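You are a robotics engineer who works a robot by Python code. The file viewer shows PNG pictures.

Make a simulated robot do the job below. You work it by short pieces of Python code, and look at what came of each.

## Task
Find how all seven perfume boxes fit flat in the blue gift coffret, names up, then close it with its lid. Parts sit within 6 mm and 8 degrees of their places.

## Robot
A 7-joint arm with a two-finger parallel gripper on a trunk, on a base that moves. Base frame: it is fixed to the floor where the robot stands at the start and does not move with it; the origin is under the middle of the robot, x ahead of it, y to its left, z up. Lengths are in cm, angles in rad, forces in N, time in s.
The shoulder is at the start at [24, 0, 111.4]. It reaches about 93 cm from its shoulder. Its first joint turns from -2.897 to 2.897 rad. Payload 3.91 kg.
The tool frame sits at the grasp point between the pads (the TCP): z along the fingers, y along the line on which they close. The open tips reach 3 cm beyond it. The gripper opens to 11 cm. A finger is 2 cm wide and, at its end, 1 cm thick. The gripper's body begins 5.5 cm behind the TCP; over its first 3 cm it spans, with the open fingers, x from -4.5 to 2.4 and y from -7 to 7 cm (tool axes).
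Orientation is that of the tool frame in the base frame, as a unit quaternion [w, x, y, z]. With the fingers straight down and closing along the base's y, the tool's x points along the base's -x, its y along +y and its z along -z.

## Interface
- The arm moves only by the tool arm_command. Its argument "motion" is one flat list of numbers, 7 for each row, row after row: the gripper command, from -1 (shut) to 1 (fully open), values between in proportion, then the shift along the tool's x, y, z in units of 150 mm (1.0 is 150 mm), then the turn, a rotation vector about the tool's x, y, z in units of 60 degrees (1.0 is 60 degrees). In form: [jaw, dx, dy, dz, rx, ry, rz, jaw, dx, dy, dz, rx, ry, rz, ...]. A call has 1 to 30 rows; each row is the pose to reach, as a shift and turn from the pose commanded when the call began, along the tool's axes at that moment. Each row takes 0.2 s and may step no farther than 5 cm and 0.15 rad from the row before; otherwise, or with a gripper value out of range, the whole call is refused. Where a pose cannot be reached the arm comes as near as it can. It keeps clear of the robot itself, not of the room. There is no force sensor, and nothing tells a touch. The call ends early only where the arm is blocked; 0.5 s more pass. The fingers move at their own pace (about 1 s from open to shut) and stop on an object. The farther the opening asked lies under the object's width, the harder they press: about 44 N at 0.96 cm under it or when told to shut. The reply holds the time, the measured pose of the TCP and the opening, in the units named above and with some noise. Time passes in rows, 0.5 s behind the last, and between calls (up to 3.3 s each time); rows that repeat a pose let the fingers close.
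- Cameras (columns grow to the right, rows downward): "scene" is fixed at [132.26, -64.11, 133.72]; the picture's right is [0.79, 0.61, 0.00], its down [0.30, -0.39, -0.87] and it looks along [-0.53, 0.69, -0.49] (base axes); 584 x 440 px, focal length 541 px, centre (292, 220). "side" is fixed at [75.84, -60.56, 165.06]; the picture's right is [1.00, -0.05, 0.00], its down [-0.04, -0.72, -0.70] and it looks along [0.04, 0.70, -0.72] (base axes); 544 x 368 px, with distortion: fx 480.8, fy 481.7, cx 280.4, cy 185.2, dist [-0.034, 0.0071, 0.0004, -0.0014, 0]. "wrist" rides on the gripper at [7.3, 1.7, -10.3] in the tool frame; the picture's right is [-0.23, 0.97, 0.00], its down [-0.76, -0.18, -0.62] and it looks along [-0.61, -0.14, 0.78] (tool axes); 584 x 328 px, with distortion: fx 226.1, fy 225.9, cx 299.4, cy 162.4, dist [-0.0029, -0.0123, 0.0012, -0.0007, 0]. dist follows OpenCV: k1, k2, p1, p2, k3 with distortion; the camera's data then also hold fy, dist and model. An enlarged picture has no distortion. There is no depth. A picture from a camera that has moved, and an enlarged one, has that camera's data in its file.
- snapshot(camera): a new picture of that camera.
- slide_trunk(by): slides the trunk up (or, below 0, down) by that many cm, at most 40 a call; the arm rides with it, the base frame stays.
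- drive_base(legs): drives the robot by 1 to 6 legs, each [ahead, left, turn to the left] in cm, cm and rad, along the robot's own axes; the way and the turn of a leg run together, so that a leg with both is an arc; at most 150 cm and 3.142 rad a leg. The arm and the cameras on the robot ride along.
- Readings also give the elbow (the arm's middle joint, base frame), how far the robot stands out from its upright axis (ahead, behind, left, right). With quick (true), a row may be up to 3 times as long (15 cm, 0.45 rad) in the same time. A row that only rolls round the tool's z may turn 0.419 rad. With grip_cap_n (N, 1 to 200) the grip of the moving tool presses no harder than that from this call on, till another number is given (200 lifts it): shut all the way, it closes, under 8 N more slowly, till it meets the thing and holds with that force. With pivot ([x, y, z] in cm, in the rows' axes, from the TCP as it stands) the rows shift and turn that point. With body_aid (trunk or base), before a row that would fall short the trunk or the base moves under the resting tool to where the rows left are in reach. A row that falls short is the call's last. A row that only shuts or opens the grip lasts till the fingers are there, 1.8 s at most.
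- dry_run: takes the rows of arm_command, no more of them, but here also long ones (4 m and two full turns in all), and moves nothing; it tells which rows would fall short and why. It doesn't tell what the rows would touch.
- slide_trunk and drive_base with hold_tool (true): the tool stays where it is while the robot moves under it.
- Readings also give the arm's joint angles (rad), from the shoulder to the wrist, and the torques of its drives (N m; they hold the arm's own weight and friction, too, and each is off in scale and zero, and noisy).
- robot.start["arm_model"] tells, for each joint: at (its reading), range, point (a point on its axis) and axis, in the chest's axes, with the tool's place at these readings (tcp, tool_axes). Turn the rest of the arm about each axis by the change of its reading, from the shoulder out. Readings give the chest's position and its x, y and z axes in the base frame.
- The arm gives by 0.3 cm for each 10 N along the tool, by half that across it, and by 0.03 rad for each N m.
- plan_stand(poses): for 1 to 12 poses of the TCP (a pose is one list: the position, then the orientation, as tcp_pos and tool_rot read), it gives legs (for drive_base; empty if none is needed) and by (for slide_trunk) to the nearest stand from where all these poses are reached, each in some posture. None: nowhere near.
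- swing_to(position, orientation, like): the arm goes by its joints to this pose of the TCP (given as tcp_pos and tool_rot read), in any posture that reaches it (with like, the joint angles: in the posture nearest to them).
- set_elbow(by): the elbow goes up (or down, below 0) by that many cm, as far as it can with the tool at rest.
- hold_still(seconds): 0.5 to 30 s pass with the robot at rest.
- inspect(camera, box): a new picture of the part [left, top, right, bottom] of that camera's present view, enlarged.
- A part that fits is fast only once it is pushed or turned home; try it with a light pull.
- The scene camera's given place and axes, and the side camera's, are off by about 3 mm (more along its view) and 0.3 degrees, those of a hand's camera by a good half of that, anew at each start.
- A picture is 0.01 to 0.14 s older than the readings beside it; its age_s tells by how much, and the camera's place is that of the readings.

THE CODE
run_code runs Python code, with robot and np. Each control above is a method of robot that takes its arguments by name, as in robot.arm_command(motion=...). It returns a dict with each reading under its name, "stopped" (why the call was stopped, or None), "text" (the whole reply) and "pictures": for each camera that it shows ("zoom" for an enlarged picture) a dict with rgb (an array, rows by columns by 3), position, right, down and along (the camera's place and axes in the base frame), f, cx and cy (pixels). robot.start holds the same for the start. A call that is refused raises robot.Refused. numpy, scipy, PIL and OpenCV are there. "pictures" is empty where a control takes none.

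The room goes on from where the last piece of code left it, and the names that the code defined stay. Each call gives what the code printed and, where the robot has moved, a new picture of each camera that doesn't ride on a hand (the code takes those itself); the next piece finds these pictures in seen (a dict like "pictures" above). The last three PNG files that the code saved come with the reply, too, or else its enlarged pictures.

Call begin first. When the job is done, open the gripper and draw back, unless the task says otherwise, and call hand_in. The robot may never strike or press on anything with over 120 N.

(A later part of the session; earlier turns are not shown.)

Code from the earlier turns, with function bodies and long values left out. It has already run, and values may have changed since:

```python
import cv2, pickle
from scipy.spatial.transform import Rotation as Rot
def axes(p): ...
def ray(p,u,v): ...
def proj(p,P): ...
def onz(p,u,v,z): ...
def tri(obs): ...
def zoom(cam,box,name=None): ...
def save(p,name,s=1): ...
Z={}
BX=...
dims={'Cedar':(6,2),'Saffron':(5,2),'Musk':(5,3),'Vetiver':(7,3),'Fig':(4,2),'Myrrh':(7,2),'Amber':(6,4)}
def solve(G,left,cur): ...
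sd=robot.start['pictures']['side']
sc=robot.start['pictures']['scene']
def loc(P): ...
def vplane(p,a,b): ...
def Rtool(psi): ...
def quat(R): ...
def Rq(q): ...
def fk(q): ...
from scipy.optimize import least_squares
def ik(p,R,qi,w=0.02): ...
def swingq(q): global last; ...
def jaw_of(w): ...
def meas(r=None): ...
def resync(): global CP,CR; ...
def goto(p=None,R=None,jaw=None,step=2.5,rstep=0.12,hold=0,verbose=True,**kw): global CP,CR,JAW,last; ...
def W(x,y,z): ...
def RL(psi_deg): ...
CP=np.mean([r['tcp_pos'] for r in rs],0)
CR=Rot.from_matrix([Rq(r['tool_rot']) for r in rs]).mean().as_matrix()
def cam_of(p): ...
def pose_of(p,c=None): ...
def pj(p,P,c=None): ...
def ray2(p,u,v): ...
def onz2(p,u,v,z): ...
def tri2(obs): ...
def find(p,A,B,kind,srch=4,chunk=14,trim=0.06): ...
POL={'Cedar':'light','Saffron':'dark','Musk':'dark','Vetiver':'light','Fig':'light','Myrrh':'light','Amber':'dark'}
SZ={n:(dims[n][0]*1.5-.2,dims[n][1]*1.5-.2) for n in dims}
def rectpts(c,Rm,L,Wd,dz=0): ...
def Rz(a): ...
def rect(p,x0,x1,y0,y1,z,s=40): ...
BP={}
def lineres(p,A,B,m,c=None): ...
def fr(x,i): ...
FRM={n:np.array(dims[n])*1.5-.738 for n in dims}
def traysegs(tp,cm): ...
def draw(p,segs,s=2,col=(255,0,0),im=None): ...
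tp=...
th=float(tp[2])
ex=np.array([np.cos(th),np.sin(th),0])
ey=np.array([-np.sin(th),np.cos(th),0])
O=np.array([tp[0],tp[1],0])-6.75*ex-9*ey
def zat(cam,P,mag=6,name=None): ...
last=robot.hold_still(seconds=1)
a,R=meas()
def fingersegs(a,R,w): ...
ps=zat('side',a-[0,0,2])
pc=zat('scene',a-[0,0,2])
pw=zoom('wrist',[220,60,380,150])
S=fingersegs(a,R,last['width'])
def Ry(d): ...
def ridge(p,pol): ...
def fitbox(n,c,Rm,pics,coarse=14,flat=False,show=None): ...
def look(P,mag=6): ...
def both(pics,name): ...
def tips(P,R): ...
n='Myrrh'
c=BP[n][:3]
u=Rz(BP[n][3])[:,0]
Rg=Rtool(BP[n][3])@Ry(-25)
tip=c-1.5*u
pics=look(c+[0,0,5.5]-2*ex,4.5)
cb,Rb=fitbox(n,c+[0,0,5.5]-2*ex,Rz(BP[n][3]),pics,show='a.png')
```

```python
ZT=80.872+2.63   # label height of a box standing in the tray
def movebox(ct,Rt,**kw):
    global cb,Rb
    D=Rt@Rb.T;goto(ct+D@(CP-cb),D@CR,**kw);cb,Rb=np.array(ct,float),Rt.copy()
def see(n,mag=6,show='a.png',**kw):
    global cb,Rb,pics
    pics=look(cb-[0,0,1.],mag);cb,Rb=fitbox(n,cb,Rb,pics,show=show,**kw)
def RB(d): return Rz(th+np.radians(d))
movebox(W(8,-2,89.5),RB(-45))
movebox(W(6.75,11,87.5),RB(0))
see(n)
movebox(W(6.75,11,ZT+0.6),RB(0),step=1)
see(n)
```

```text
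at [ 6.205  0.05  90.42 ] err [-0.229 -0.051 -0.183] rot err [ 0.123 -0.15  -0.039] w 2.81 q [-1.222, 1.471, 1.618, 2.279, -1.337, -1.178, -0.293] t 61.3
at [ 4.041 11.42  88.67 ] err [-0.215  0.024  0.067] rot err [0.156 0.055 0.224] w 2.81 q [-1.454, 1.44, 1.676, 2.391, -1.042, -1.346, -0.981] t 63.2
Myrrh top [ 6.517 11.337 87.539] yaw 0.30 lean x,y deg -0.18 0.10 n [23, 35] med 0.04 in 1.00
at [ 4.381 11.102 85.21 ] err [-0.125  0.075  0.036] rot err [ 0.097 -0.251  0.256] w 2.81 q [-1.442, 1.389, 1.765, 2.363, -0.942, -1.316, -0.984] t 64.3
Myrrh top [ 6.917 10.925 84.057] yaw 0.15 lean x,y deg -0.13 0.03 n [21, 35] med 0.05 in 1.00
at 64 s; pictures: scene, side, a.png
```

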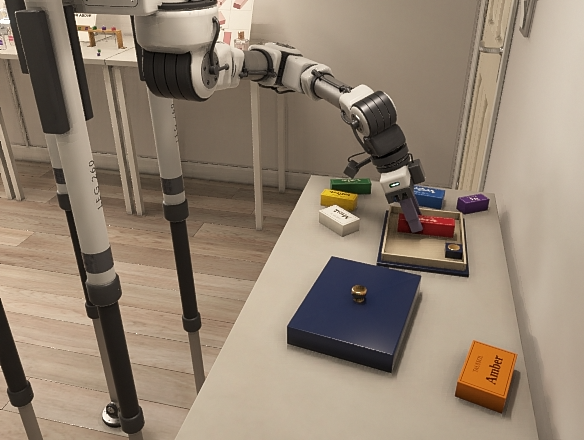

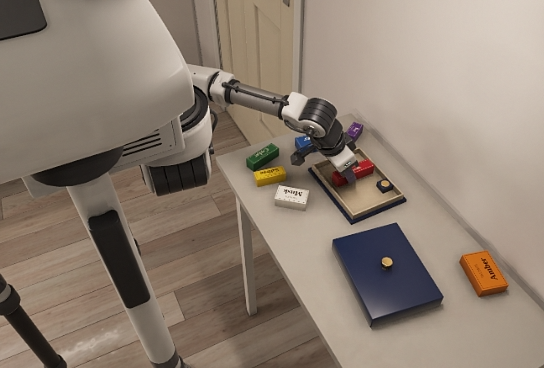

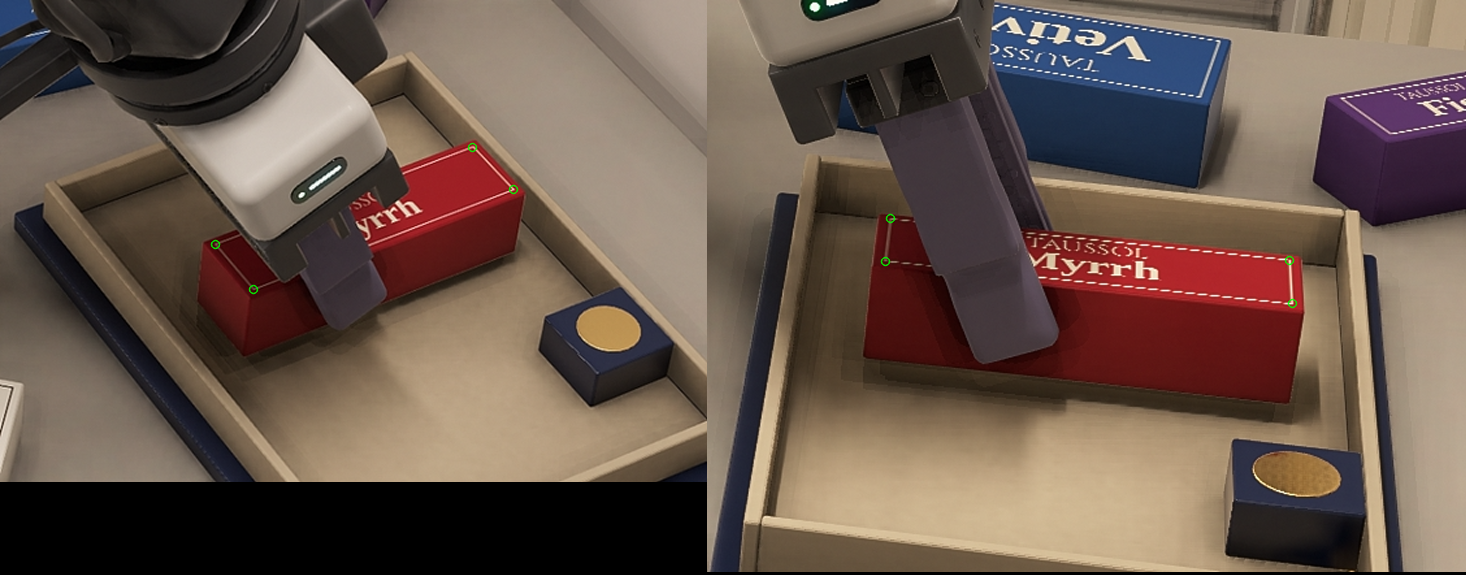

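```python
def test(d,**kw):
    global cb
    c0=cb.copy();a0=meas()[0];dv=d[0]*ex+d[1]*ey+np.array([0,0,d[2]])
    goto(CP+dv,verbose=False,**kw);cb=cb+dv;see(n,show=None)
    print('   asked',d,'got',loc(cb)-loc(c0),'read',loc(meas()[0])-loc(a0),last['joint angles'],last['chest position'])
test([0,0,0],hold=3)
test([-.15,0,0]);test([0,.1,0]);test([.05,-.05,0])
test([0,0,1.6],step=.4);test([0,0,-.5],step=.25);test([0,0,-.5],step=.25);test([0,0,-.6],step=.25);test([0,0,0],hold=3)
```

```text
Myrrh top [ 6.873 10.909 84.094] yaw 0.09 lean x,y deg -0.20 0.02 n [21, 35] med 0.05 in 1.00
   asked [0, 0, 0] got [-0.044 -0.016  0.038] read [-0.018  0.008  0.02 ] [-1.442, 1.389, 1.763, 2.363, -0.942, -1.316, -0.984] [52.6, -6.26, 111.96]
Myrrh top [ 6.776 10.89  84.08 ] yaw 0.12 lean x,y deg -0.19 0.01 n [21, 36] med 0.05 in 1.00
   asked [-0.15, 0, 0] got [-0.097 -0.019 -0.014] read [ 0.003 -0.067 -0.01 ] [-1.443, 1.389, 1.765, 2.367, -0.941, -1.318, -0.986] [52.6, -6.26, 111.96]
Myrrh top [ 6.744 10.877 84.069] yaw 0.05 lean x,y deg -0.20 0.01 n [21, 35] med 0.04 in 1.00
   asked [0, 0.1, 0] got [-0.033 -0.013 -0.011] read [-0.026 -0.01  -0.01 ] [-1.443, 1.388, 1.765, 2.367, -0.941, -1.318, -0.986] [52.6, -6.26, 111.96]
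Myrrh top [ 6.749 10.872 84.072] yaw 0.07 lean x,y deg -0.20 0.03 n [21, 36] med 0.04 in 1.00
   asked [0.05, -0.05, 0] got [ 0.005 -0.005  0.002] read [0. 0. 0.] [-1.443, 1.388, 1.765, 2.367, -0.941, -1.318, -0.986] [52.6, -6.26, 111.95]
Myrrh top [ 6.719 10.93  85.652] yaw 0.05 lean x,y deg -0.19 -0.02 n [21, 35] med 0.04 in 1.00
   asked [0, 0, 1.6] got [-0.03   0.058  1.58 ] read [-0.06   0.038  1.41 ] [-1.442, 1.421, 1.724, 2.379, -0.991, -1.326, -0.991] [52.41, -6.24, 111.78]
Myrrh top [ 6.733 11.012 85.123] yaw 0.10 lean x,y deg -0.17 -0.00 n [21, 37] med 0.04 in 0.90
   asked [0, 0, -0.5] got [ 0.014  0.082 -0.529] read [ 0.002 -0.045 -0.28 ] [-1.443, 1.412, 1.738, 2.375, -0.977, -1.321, -0.99] [52.41, -6.24, 111.78]
Myrrh top [ 6.727 11.025 84.689] yaw 0.10 lean x,y deg -0.21 0.02 n [21, 36] med 0.04 in 1.00
   asked [0, 0, -0.5] got [-0.007  0.012 -0.434] read [-0.05   0.011 -0.51 ] [-1.445, 1.407, 1.749, 2.372, -0.963, -1.318, -0.99] [52.41, -6.24, 111.79]
Myrrh top [ 6.748 10.904 84.139] yaw 0.05 lean x,y deg -0.20 0.07 n [21, 37] med 0.04 in 0.90
   asked [0, 0, -0.6] got [ 0.022 -0.12  -0.551] read [-0.029  0.057 -0.55 ] [-1.445, 1.398, 1.765, 2.367, -0.948, -1.311, -0.988] [52.41, -6.24, 111.78]
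Myrrh top [ 6.742 10.963 84.077] yaw 0.08 lean x,y deg -0.19 0.01 n [21, 36] med 0.05 in 1.00
   asked [0, 0, 0] got [-0.006  0.058 -0.062] read [-0.009  0.004  0.01 ] [-1.445, 1.398, 1.765, 2.367, -0.948, -1.311, -0.988] [52.41, -6.24, 111.79]
at 71 s; pictures: scene, side, 123_zoom.png, 125_zoom.png, 126_zoom.png
```

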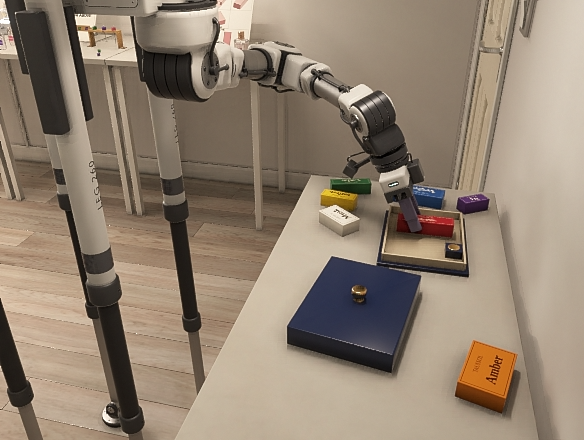

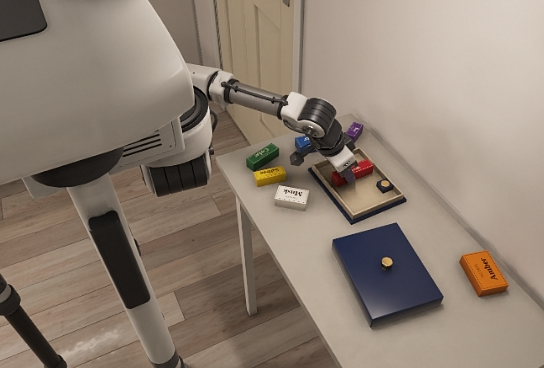

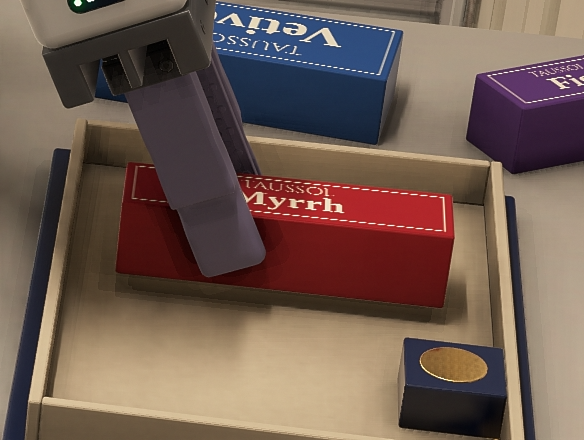

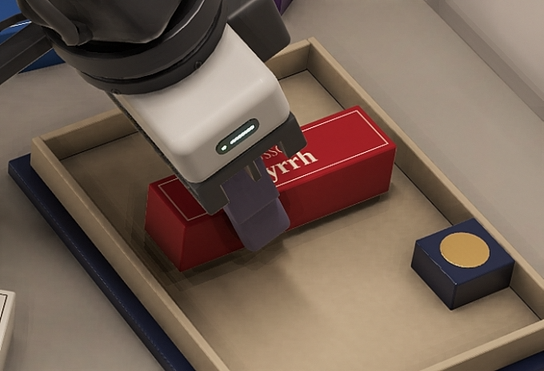

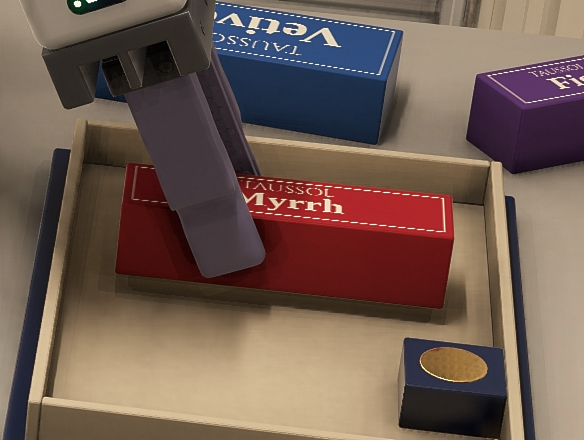

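```python
def settle(s=0.8):
    global last
    last=robot.hold_still(seconds=s)
def see(n,mag=6,show='a.png',wait=0.8,**kw):
    global cb,Rb,pics
    if wait: settle(wait)
    pics=look(cb-[0,0,1.],mag);cb,Rb=fitbox(n,cb,Rb,pics,show=show,**kw)
def yaw_of(Rm): return np.arctan2(Rm[1,0],Rm[0,0])
movebox(np.r_[cb[:2],ZT-0.03],Rb,step=.25)
see(n,show=None)
goto(jaw=jaw_of(4.6),hold=3)
goto(CP+[0,0,3],step=1)
see(n,show=None,flat=True)
Rg=Rtool(yaw_of(Rb))
goto(tips(cb+[0,0,1.2],Rg),Rg);settle()
def checkfing(name='b.png'):
    a,R=meas();S=fingersegs(a,R,last['width']);ps=look(a+3*R[:,2])
    save(np.hstack([np.pad(draw(p,S,1.3),((0,575-int(round(p['rgb'].shape[0]*1.3))),(0,0),(0,0))) for p in ps]),name)
goto(tips(cb-[0,0,.9],Rg),Rg,step=.7);settle();checkfing()
```

```text
at [ 4.279 10.973 84.68 ] err [-0.053 -0.089  0.111] rot err [ 0.101 -0.39   0.383] w 2.81 q [-1.447, 1.389, 1.78, 2.365, -0.93, -1.307, -0.99] t 71.9
Myrrh top [ 6.658 10.953 83.525] yaw 0.07 lean x,y deg -0.18 0.01 n [21, 35] med 0.04 in 1.00
at [ 4.283 10.982 84.67 ] err [-0.053 -0.079  0.101] rot err [ 0.101 -0.39   0.383] w 4.64 q [-1.447, 1.389, 1.78, 2.365, -0.932, -1.307, -0.988] t 74.0
at [ 4.305 11.104 87.7  ] err [-0.083  0.041  0.131] rot err [ 0.101 -0.39   0.383] w 4.64 q [-1.442, 1.421, 1.695, 2.384, -1.016, -1.346, -0.983] t 75.0
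Myrrh top [ 6.667 10.95  83.512] yaw -0.18 lean x,y deg -0.18 0.01 n [28, 43] med 0.07 in 0.99
at [ 6.694 10.906 87.7  ] err [ 0.043 -0.029 -0.012] rot err [-0.024  0.112 -0.04 ] w 4.64 q [-1.196, 1.478, 1.627, 2.037, -1.463, -1.566, -0.84] t 77.0
at [ 6.41  10.957 85.56 ] err [-0.237 -0.099 -0.052] rot err [ 0.136 -0.088 -0.04 ] w 4.64 q [-1.197, 1.457, 1.672, 2.033, -1.422, -1.531, -0.841] t 79.0
at 80 s; pictures: scene, side, b.png
```

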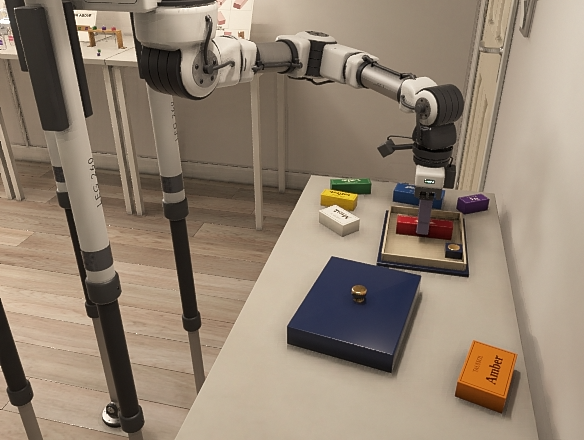

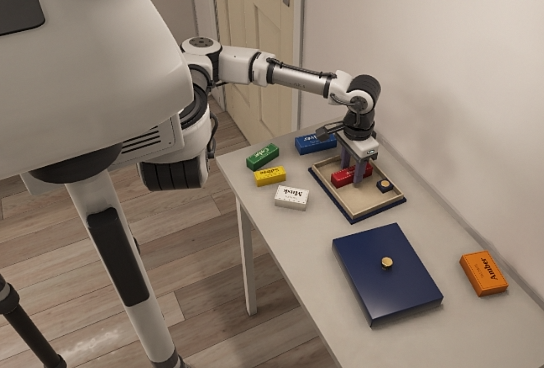

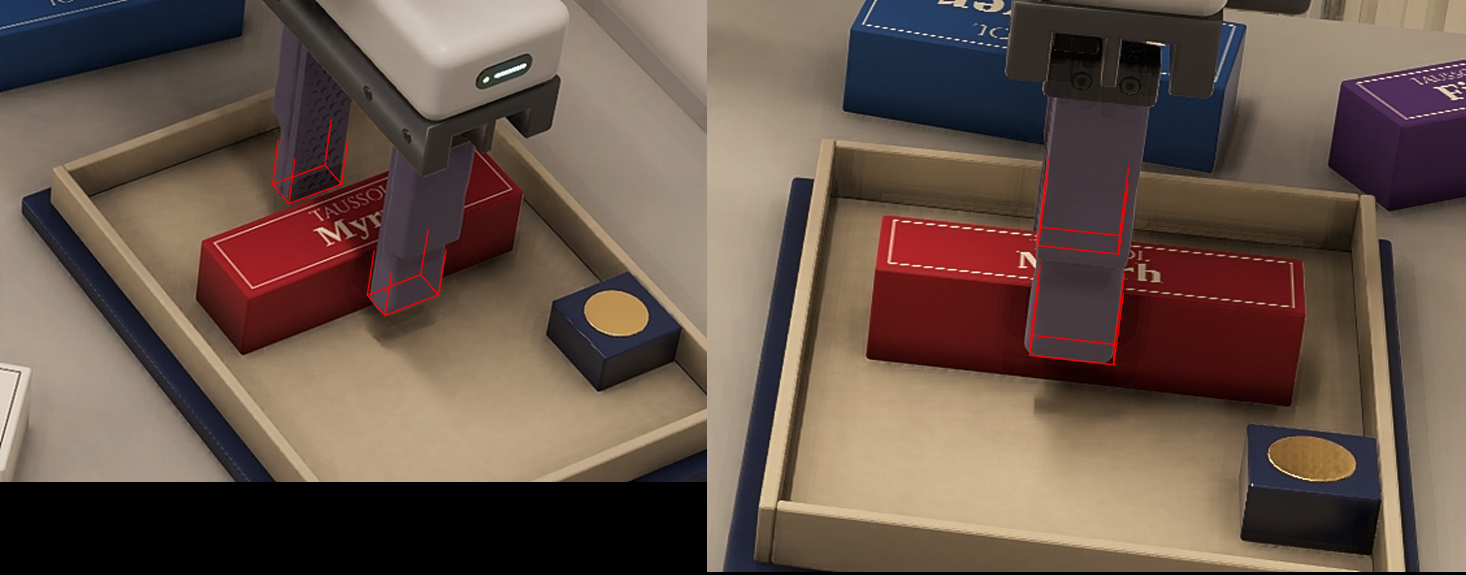

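```python
goto(CP+[0,0,.1]);settle(.5)
goto(jaw=-1,hold=3,grip_cap_n=20)
movebox(cb+[0,0,3],Rb,step=.8)
def align(n,x,y,z,yaw,tol=.04,tries=6,show='a.png',ytol=.25):
    for i in range(tries):
        see(n,show=show)
        e=np.array([x,y,z])-loc(cb);D=Rot.from_matrix(RB(yaw)@Rb.T).as_rotvec()
        if max(abs(e[:2]))<tol and abs(e[2])<.15 and abs(np.degrees(D[2]))<ytol and max(abs(np.degrees(D[:2])))<.6: return True
        if i==tries-1: break
        if np.linalg.norm(e)>1.2 or np.degrees(np.linalg.norm(D))>5: print('too far off',e);return False
        Rt=RB(yaw) if max(abs(np.degrees(D[:2])))>.35 else Rz(D[2])@Rb
        movebox(W(x,y,z),Rt,step=.3,verbose=False)
    return False
movebox(W(8.25,1.5,86.2),RB(0),step=2)
see(n,show=None)
movebox(W(8.25,1.5,ZT+1.85),RB(0),step=.4)
print(align(n,8.25,1.5,ZT+1.8,0))
save(zoom('wrist',[180,0,420,190]),'b.png',2)
```

```text
at [ 6.463 10.856 85.66 ] err [-0.147 -0.169 -0.052] rot err [ 0.248 -0.064 -0.152] w 4.64 q [-1.197, 1.459, 1.67, 2.033, -1.424, -1.532, -0.841] t 80.1
at [ 6.459 10.847 85.67 ] err [-0.147 -0.179 -0.042] rot err [ 0.248 -0.064 -0.152] w 2.86 q [-1.197, 1.459, 1.67, 2.033, -1.424, -1.534, -0.841] t 82.8
at [ 6.527 10.948 88.71 ] err [-0.127 -0.059 -0.002] rot err [0.224 0.048 0.072] w 2.86 q [-1.199, 1.489, 1.607, 2.046, -1.48, -1.578, -0.845] t 84.0
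at [ 7.965  1.572 88.38 ] err [-0.296 -0.054 -0.02 ] rot err [ 0.312 -0.233 -0.107] w 2.86 q [-0.967, 1.499, 1.602, 2.014, -1.491, -1.574, -1.045] t 85.5
Myrrh top [ 8.199  1.53  86.206] yaw -0.06 lean x,y deg 0.05 0.20 n [27, 43] med 0.04 in 1.00
at [ 8.263  1.503 87.51 ] err [-0.056  0.02  -0.036] rot err [ 0.09  -0.16   0.417] w 2.86 q [-0.963, 1.489, 1.616, 2.007, -1.475, -1.567, -1.051] t 87.2
Myrrh top [ 8.315  1.437 85.417] yaw 0.44 lean x,y deg 0.04 0.18 n [27, 43] med 0.04 in 1.00
Myrrh top [ 8.292  1.528 85.297] yaw -0.06 lean x,y deg 0.05 0.19 n [27, 43] med 0.04 in 1.00
Myrrh top [ 8.219  1.406 85.275] yaw -0.06 lean x,y deg 0.05 0.19 n [27, 43] med 0.04 in 1.00
Myrrh top [ 8.197  1.502 85.253] yaw -0.07 lean x,y deg 0.05 0.19 n [27, 43] med 0.05 in 1.00
Myrrh top [ 8.297  1.525 85.331] yaw -0.06 lean x,y deg 0.06 0.18 n [27, 43] med 0.04 in 1.00
Myrrh top [ 8.322  1.426 85.31 ] yaw -0.06 lean x,y deg 0.05 0.18 n [27, 43] med 0.04 in 1.00
False
at 94 s; pictures: scene, side, a.png, b.png
```

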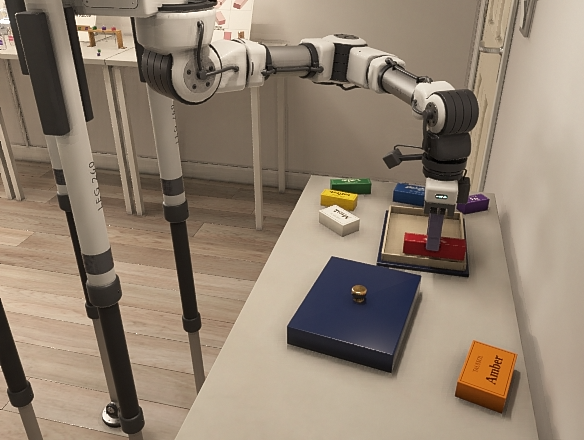

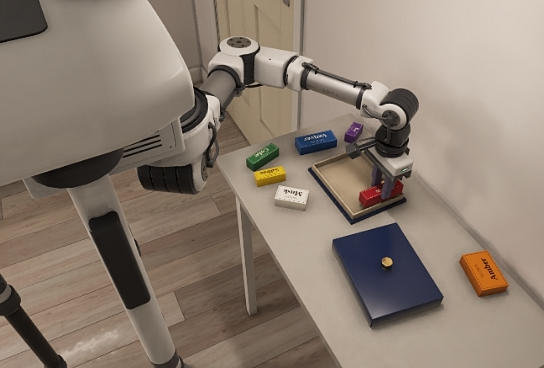

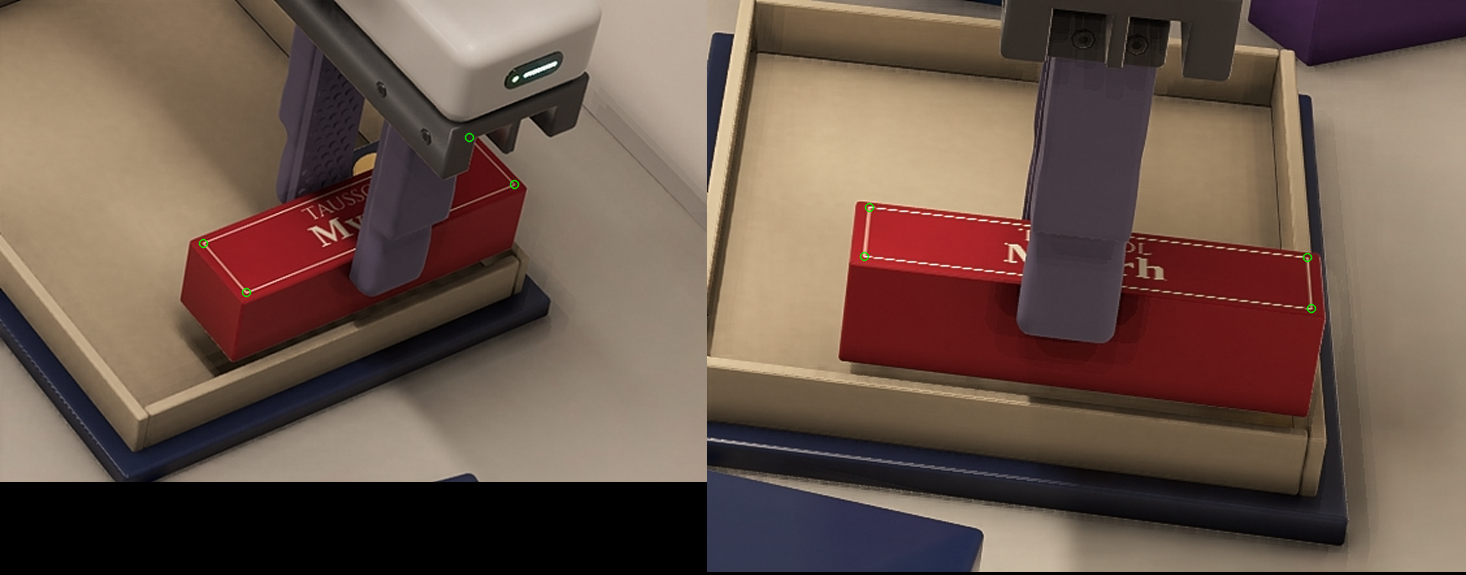

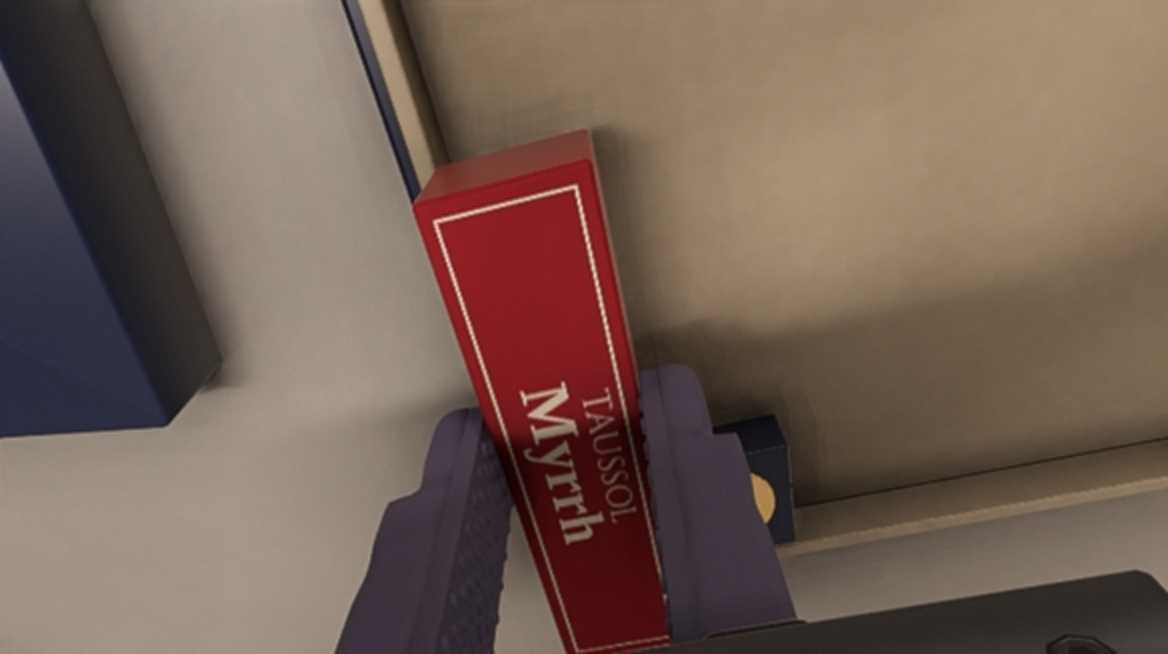

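```python
pw=zoom('wrist',[220,20,380,185])
# register the hand camera on the label frame
def regwrist(p,n,cb,Rb,c0):
    P=rectpts(cb,Rb,*FRM[n]);p['corr']=c0.copy()
    S=np.vstack([np.linspace(P[j],P[(j+1)%4],50) for j in range(4)]);uv=pj(p,S)-.5
    g=np.arange(-25,25.1,1.);D=np.array(np.meshgrid(g,g)).reshape(2,-1).T;U=(uv[None]+D[:,None]).astype(np.float32)
    sh=D[np.argmax(cv2.remap(ridge(p,POL[n]),U[...,0],U[...,1],cv2.INTER_LINEAR).mean(1))]
    p['corr']=c0+np.array([0,0,0,-sh[1]/p['f'],sh[0]/p['f'],0])
    for sr in(6,3,1.5):
        M=[(j,np.array(m)) for j in range(4) for m in [find(p,P[j],P[(j+1)%4],POL[n],srch=sr)] if m]
        res=least_squares(lambda c:np.r_[np.concatenate([lineres(p,P[j],P[(j+1)%4],m,c)/.2 for j,m in M]),(c-c0)/[.2,.2,.2,.005,.005,.005]],p['corr'],loss='soft_l1',x_scale='jac');p['corr']=res.x
    print('wrist corr',res.x,np.median(abs(res.fun))*.2)
regwrist(pw,n,cb,Rb,np.zeros(6))
im=rect(pw,2.5,7.5,-1,4,cb[2],150);cl=loc(cb)
for xx in (cl[0]-5.15,cl[0]-5.25):cv2.line(im,(int((xx-2.5)*150),0),(int((xx-2.5)*150),200),(0,255,0),1)
for yy in (-1.5,-1.4,1.4,1.5):cv2.line(im,(0,int((4-cl[1]-yy)*150)),(200,int((4-cl[1]-yy)*150)),(0,255,0),1)
im2=rect(Z['side_cof'],9.5,14.5,2,7,82.365,150)
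for xx in (10.5,10.6,13.5):cv2.line(im2,(int((xx-9.5)*150),0),(int((xx-9.5)*150),300),(0,255,0),1)
for yy in (3,3.1,5.9,6):cv2.line(im2,(0,int((7-yy)*150)),(300,int((7-yy)*150)),(0,255,0),1)
save(np.hstack([im,im2]),'a.png')
# silhouettes of boxes lying on the table: far top edge and near bottom edge
for nn in ['Vetiver','Cedar','Fig','Amber']:
    for cm in('side','scene'):
        p=Z[cm+'_'+BX[nn][0]];out=[]
        c_=BP[nn][:3];Rm=Rz(BP[nn][3])
        for dz in (-.03,-2.63):
            P=rectpts(c_,Rm,*SZ[nn],dz);P2=rectpts(c_,Rm,SZ[nn][0]+.2,SZ[nn][1]+.2,dz)
            for j in range(4):
                nrm=(P[j]+P[(j+1)%4])/2-c_;nrm[2]=0;facing=nrm@(np.array(p['position'])-c_)>0
                if facing==(dz<-1):
                    m=find(p,P[j],P[(j+1)%4],'edge',srch=3)
                    if m:
                        m=np.array(m);r1=np.median(lineres(p,P[j],P[(j+1)%4],m));r2=np.median(lineres(p,P2[j],P2[(j+1)%4],m));out.append((round(dz),j,round(.1*r1/(r1-r2),3)))
        print(nn,cm,out)
```

```text
wrist corr [-0.028 -0.068 -0.328 -0.001 -0.002  0.004] 0.007810665954029794
Vetiver side [(0, 1, np.float64(0.022)), (0, 2, np.float64(-0.001)), (-3, 0, np.float64(0.047)), (-3, 3, np.float64(0.021))]
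Vetiver scene [(0, 2, np.float64(0.02)), (0, 3, np.float64(0.005)), (-3, 0, np.float64(0.075)), (-3, 1, np.float64(-0.05))]
Cedar side [(0, 1, np.float64(-0.09)), (0, 2, np.float64(0.005)), (-3, 0, np.float64(0.043)), (-3, 3, np.float64(0.029))]
Cedar scene [(0, 1, np.float64(0.023)), (0, 2, np.float64(-0.104)), (-3, 0, np.float64(0.023)), (-3, 3, np.float64(0.05))]
Fig side [(0, 1, np.float64(-0.163)), (0, 2, np.float64(0.021)), (-3, 0, np.float64(0.03)), (-3, 3, np.float64(0.046))]
Fig scene [(0, 1, np.float64(-0.168)), (0, 2, np.float64(-0.157)), (-3, 0, np.float64(0.044)), (-3, 3, np.float64(0.048))]
Amber side [(-3, 0, np.float64(0.036)), (-3, 1, np.float64(0.042))]
Amber scene [(0, 0, np.float64(0.042)), (0, 3, np.float64(-0.176)), (-3, 1, np.float64(0.04)), (-3, 2, np.float64(0.057))]
at 94 s; pictures: a.png
```

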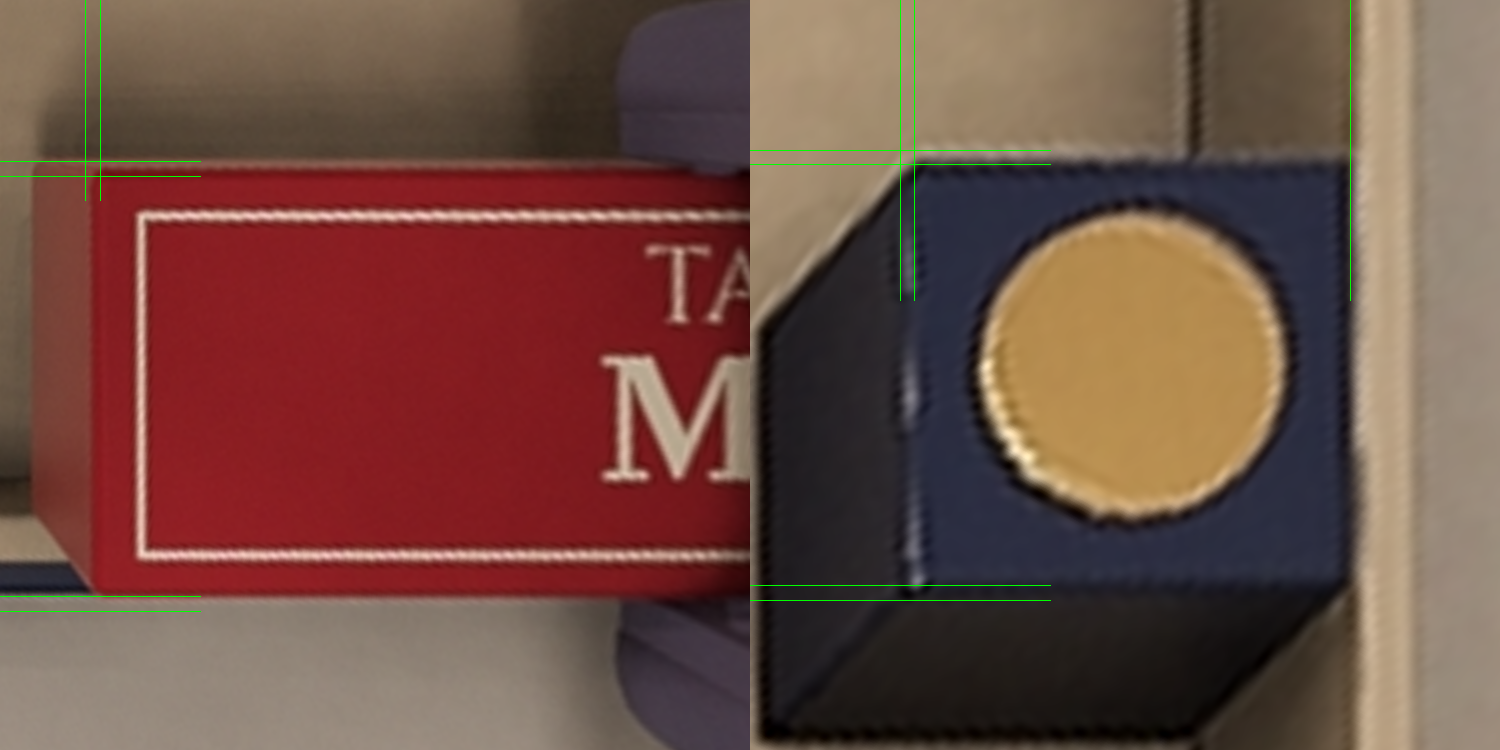

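```python
SZ={k:(dims[k][0]*1.5-.1,dims[k][1]*1.5-.1) for k in dims}
for i in range(3): see(n,show=None,wait=1.5)
def align(n,x,y,z,yaw,tol=(.04,.04),tries=8,show='a.png',ytol=.2,gain=.55,ztol=.15):
    global cb,Rb
    for i in range(tries):
        see(n,show=show)
        e=np.array([x,y,z])-loc(cb);D=Rot.from_matrix(RB(yaw)@Rb.T).as_rotvec()
        if (abs(e[:2])<tol).all() and abs(e[2])<ztol and abs(np.degrees(D[2]))<ytol and max(abs(np.degrees(D[:2])))<.6: return True
        if i==tries-1: break
        if np.linalg.norm(e)>1.2 or np.degrees(np.linalg.norm(D))>5: print('too far off',e);return False
        if max(abs(np.degrees(D[:2])))<.35: D[:2]=0
        if abs(np.degrees(D[2]))<ytol*.7: D[2]=0
        elif abs(np.degrees(D[2]))<.6: D[2]*=.7
        g=np.where(abs(e)>.2,.9,gain);e=e*g
        movebox(cb+e[0]*ex+e[1]*ey+[0,0,e[2]],Rot.from_rotvec(D).as_matrix()@Rb,step=.3,verbose=False)
    return False
print(align(n,8.12,1.5,ZT+1.7,0,tol=(.1,.03),ztol=.08))
```

```text
Myrrh top [ 8.323  1.427 85.311] yaw -0.06 lean x,y deg 0.05 0.18 n [27, 43] med 0.04 in 1.00
Myrrh top [ 8.323  1.427 85.311] yaw -0.06 lean x,y deg 0.05 0.18 n [27, 43] med 0.04 in 1.00
Myrrh top [ 8.323  1.426 85.312] yaw -0.06 lean x,y deg 0.05 0.18 n [27, 43] med 0.04 in 1.00
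Myrrh top [ 8.323  1.427 85.311] yaw -0.06 lean x,y deg 0.06 0.18 n [27, 43] med 0.04 in 1.00
Myrrh top [ 8.088  1.475 85.242] yaw -0.14 lean x,y deg 0.01 0.17 n [27, 43] med 0.04 in 1.00
True
at 101 s; pictures: scene, side, a.png
```

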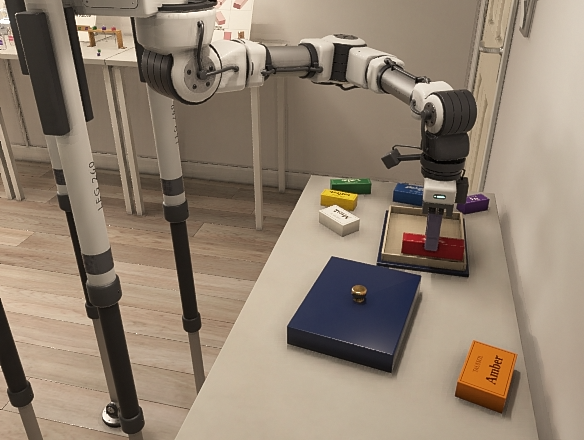

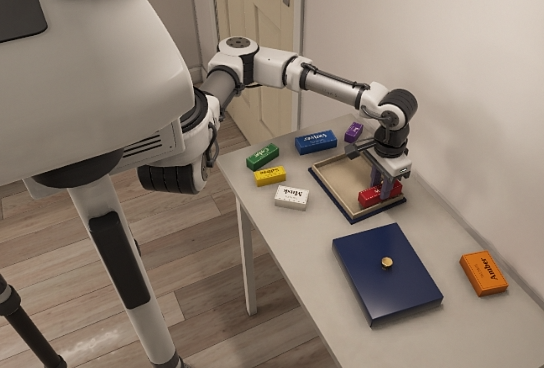

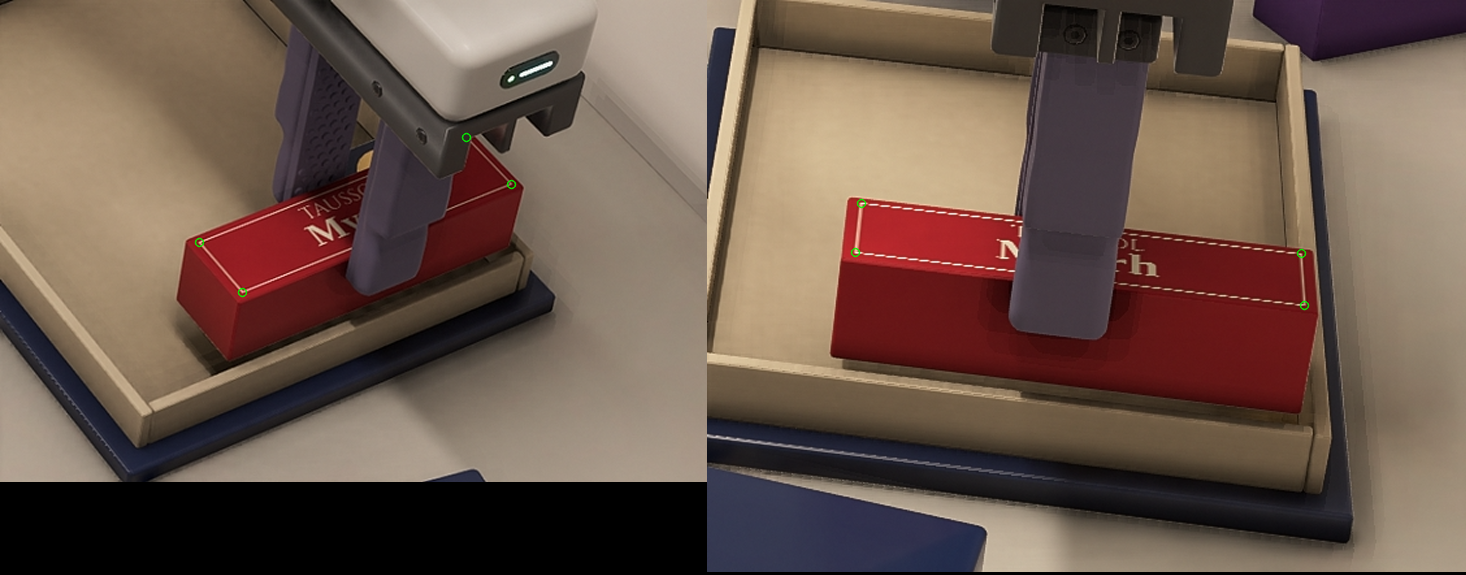

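```python
def lower(n,x,y,zs,gain=.5):
    for z in zs:
        cl=loc(cb);t=W(cl[0]+gain*(x-cl[0]),cl[1]+gain*(y-cl[1]),z)
        movebox(t,Rb,step=.15,verbose=False);see(n)
        if cb[2]-z>.17 or np.degrees(np.arccos(Rb[2,2]))>1.2: print('does not follow');return False
    return True
print(lower(n,8.12,1.5,[ZT+1.35,ZT+1.0,ZT+.6,ZT+.25]))
```

```text
Myrrh top [ 8.096  1.479 84.815] yaw -0.06 lean x,y deg 0.05 0.17 n [27, 43] med 0.04 in 1.00
Myrrh top [ 8.096  1.48  84.568] yaw -0.08 lean x,y deg 0.04 0.16 n [27, 43] med 0.04 in 1.00
Myrrh top [ 8.086  1.504 84.05 ] yaw -0.06 lean x,y deg 0.06 0.17 n [27, 43] med 0.04 in 1.00
Myrrh top [ 8.09   1.502 83.791] yaw -0.07 lean x,y deg 0.05 0.17 n [27, 43] med 0.04 in 1.00
True
at 108 s; pictures: scene, side, a.png
```

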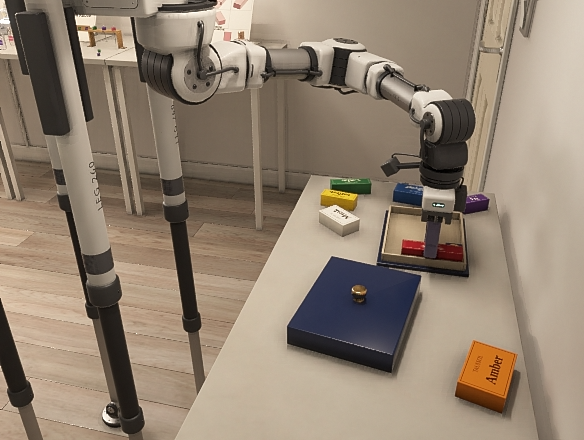

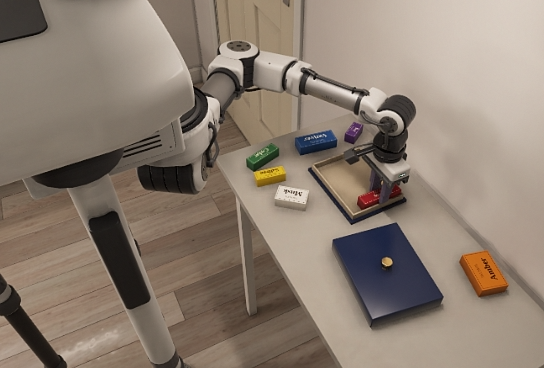

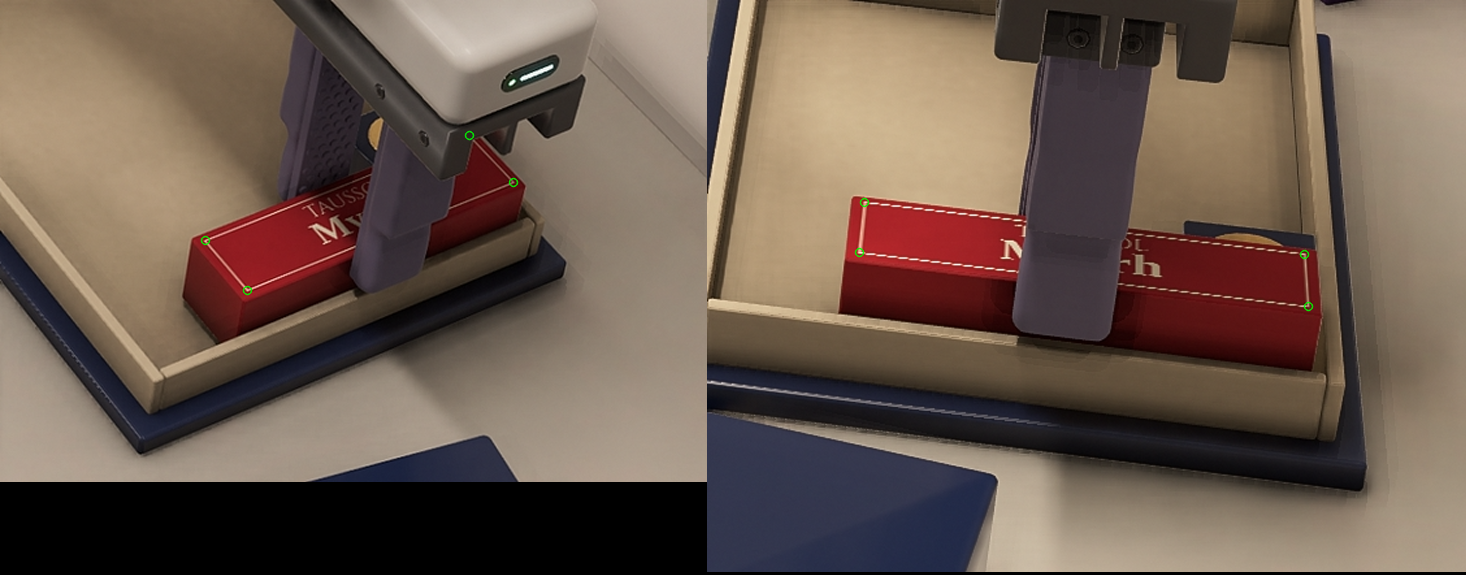

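```python
def traycheck(update=False):
    global tp,th,ex,ey,O
    ps={'side':zoom('side',[290,140,425,231]),'scene':zoom('scene',[362,190,486,283])};x=np.zeros(3)
    for sr in (4,1.5):
        t=tp.copy();t[:3]+=x
        M=[(cm,j,np.array(m)) for cm in ps for j,(A,B,k) in enumerate(traysegs(t,cm)) if j>=(11 if sr>2 else 10) for m in [find(ps[cm],A,B,k,srch=sr)] if m]
        def f(x):
            t=tp.copy();t[:3]+=x;S={cm:traysegs(t,cm) for cm in ps}
            return np.concatenate([lineres(ps[cm],S[cm][j][0],S[cm][j][1],m)/.2 for cm,j,m in M])
        x=least_squares(f,x,loss='soft_l1' if sr>2 else 'cauchy',x_scale=[1,1,.1]).x
    print('tray shift',np.array([x[:2]@ex[:2],x[:2]@ey[:2]]),'deg %.2f'%np.degrees(x[2]))
    if update:
        tp=tp.copy();tp[:3]+=x;th=float(tp[2]);ex=np.array([np.cos(th),np.sin(th),0]);ey=np.array([-np.sin(th),np.cos(th),0]);O=np.array([tp[0],tp[1],0])-6.75*ex-9*ey
    return ps
traycheck()
print(align(n,8.33,1.42,ZT+.15,0,tol=(.04,.04),tries=4))
traycheck()
```

```text
tray shift [-0.005  0.001] deg 0.00
Myrrh top [ 8.091  1.503 83.791] yaw -0.07 lean x,y deg 0.06 0.17 n [27, 43] med 0.04 in 1.00
Myrrh top [ 8.309  1.452 83.667] yaw -0.08 lean x,y deg 0.05 0.15 n [27, 43] med 0.04 in 1.00
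True
tray shift [-0.005  0.001] deg 0.00
at 110 s; pictures: scene, side, a.png
```

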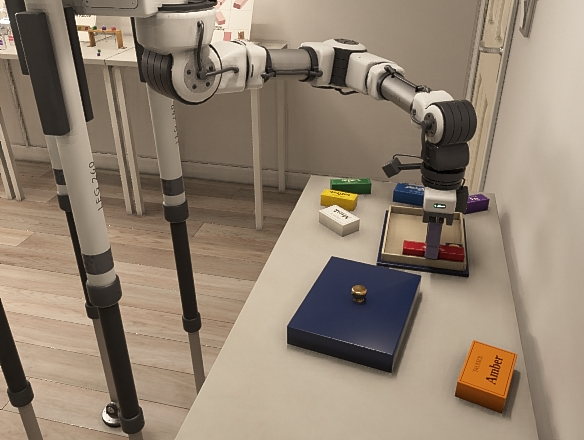

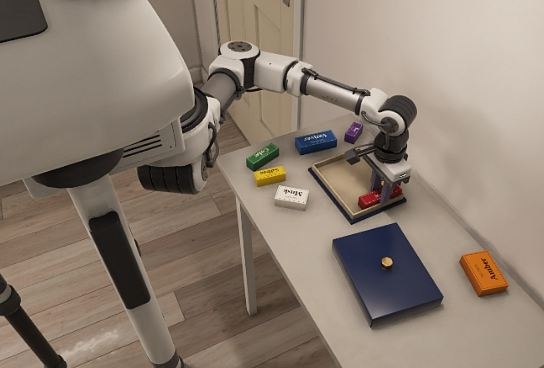

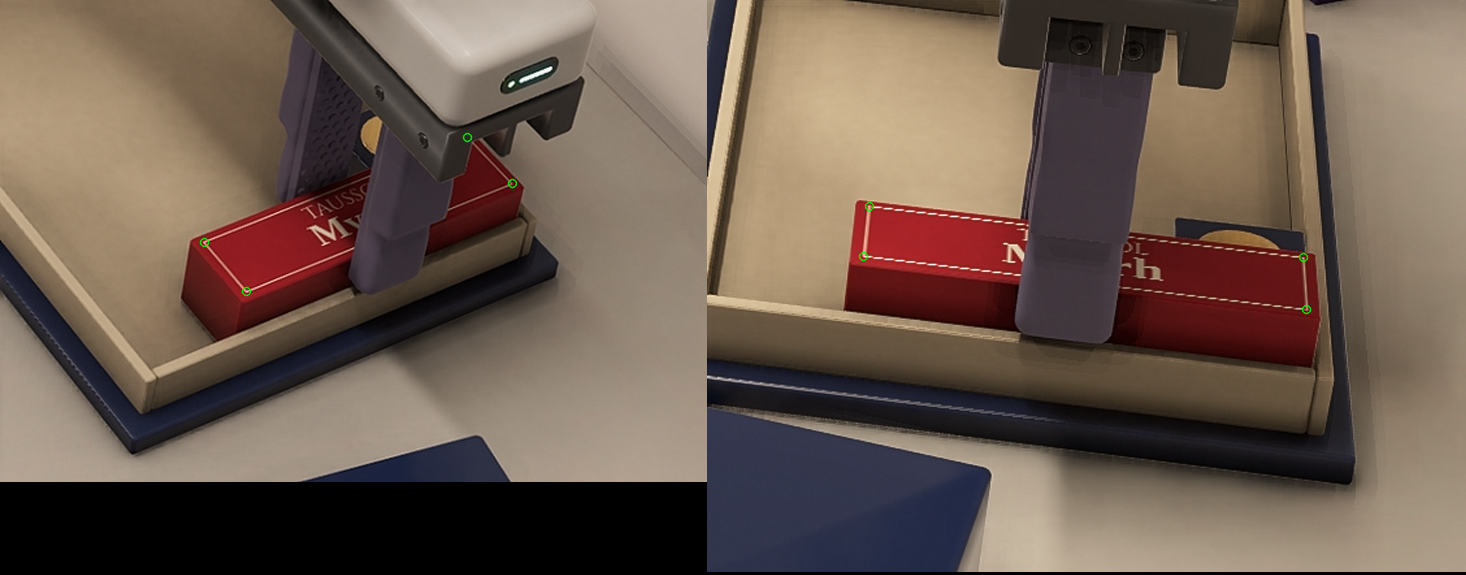

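```python
movebox(cb+.07*ex-.09*ey,Rb,verbose=False);see(n);traycheck()
movebox(np.r_[cb[:2],ZT],Rb,verbose=False);see(n);traycheck()
```

```text
Myrrh top [ 8.332  1.374 83.649] yaw -0.03 lean x,y deg 0.06 0.10 n [27, 43] med 0.04 in 1.00
tray shift [ 0.004 -0.033] deg -0.07
Myrrh top [ 8.415  1.389 83.531] yaw -0.08 lean x,y deg 0.09 0.17 n [27, 43] med 0.03 in 1.00
tray shift [ 0.049 -0.043] deg 0.07
at 113 s; pictures: scene, side, a.png
```

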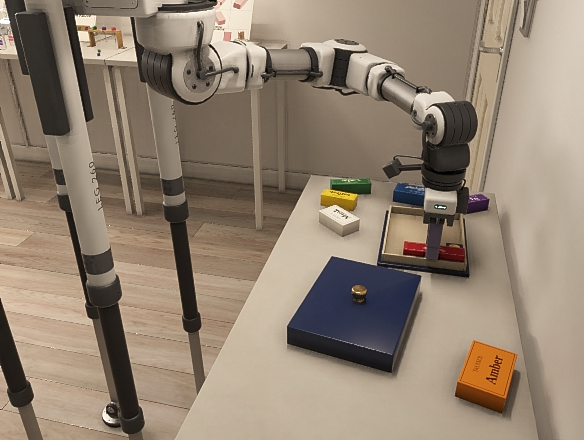

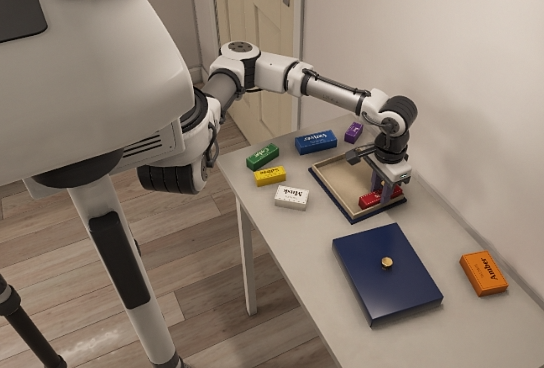

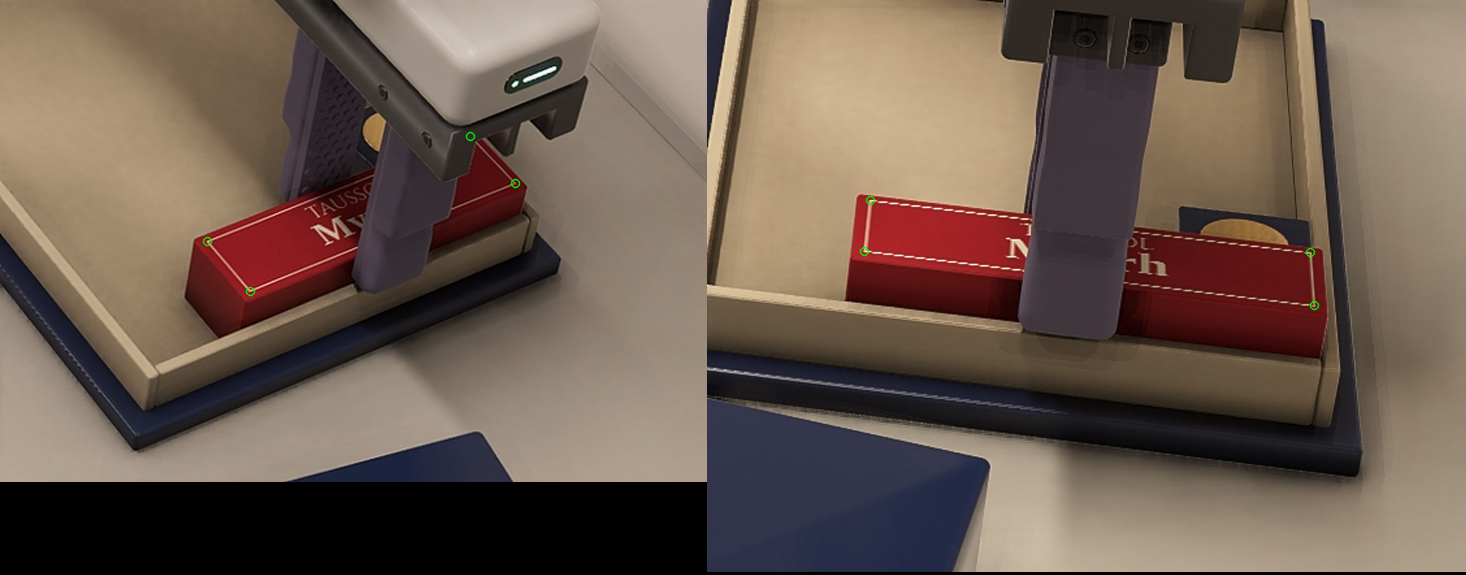

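```python
PL={}
def release(n,wd,up=4.5):
    goto(jaw=jaw_of(wd),hold=3,verbose=False)
    goto(CP+[0,0,up],step=.8,verbose=False)
    settle();traycheck(update=True);see(n,wait=0);PL[n]=(cb.copy(),Rb.copy())
release('Myrrh',3.9)
def pick(n,c,yawb,psi_off,wd,depth=.85,hover=90):
    """c label centre, yawb box yaw (world), psi_off: 0 closes across the width, +-90 along the length"""
    global cb,Rb
    Rg=Rtool(yawb+np.radians(psi_off))
    if CP[2]<hover: goto(np.r_[CP[:2],hover],verbose=False)
    goto(np.r_[c[:2],hover],Rg,jaw=jaw_of(wd),verbose=False)
    goto(tips(c+[0,0,.8],Rg),Rg,step=1.2,verbose=False);settle(.5)
    cb,Rb=np.array(c,float),Rz(yawb)
    goto(tips(c-[0,0,depth],Rg),Rg,step=.5);settle(.5)
    checkfing()
n='Vetiver';pick(n,BP[n][:3],BP[n][3],0,6.2)
```

```text
tray shift [ 0.05  -0.044] deg 0.07
Myrrh top [ 8.352  1.432 83.511] yaw -0.13 lean x,y deg 0.05 -0.02 n [34, 53] med 0.04 in 1.00
at [ 5.21  26.236 84.9  ] err [-0.062 -0.045  0.046] rot err [0.227 0.031 0.243] w 6.2 q [-1.459, 1.435, 1.66, 1.895, -1.41, -1.531, -0.3] t 121.6
at 122 s; pictures: scene, side, a.png, b.png
```

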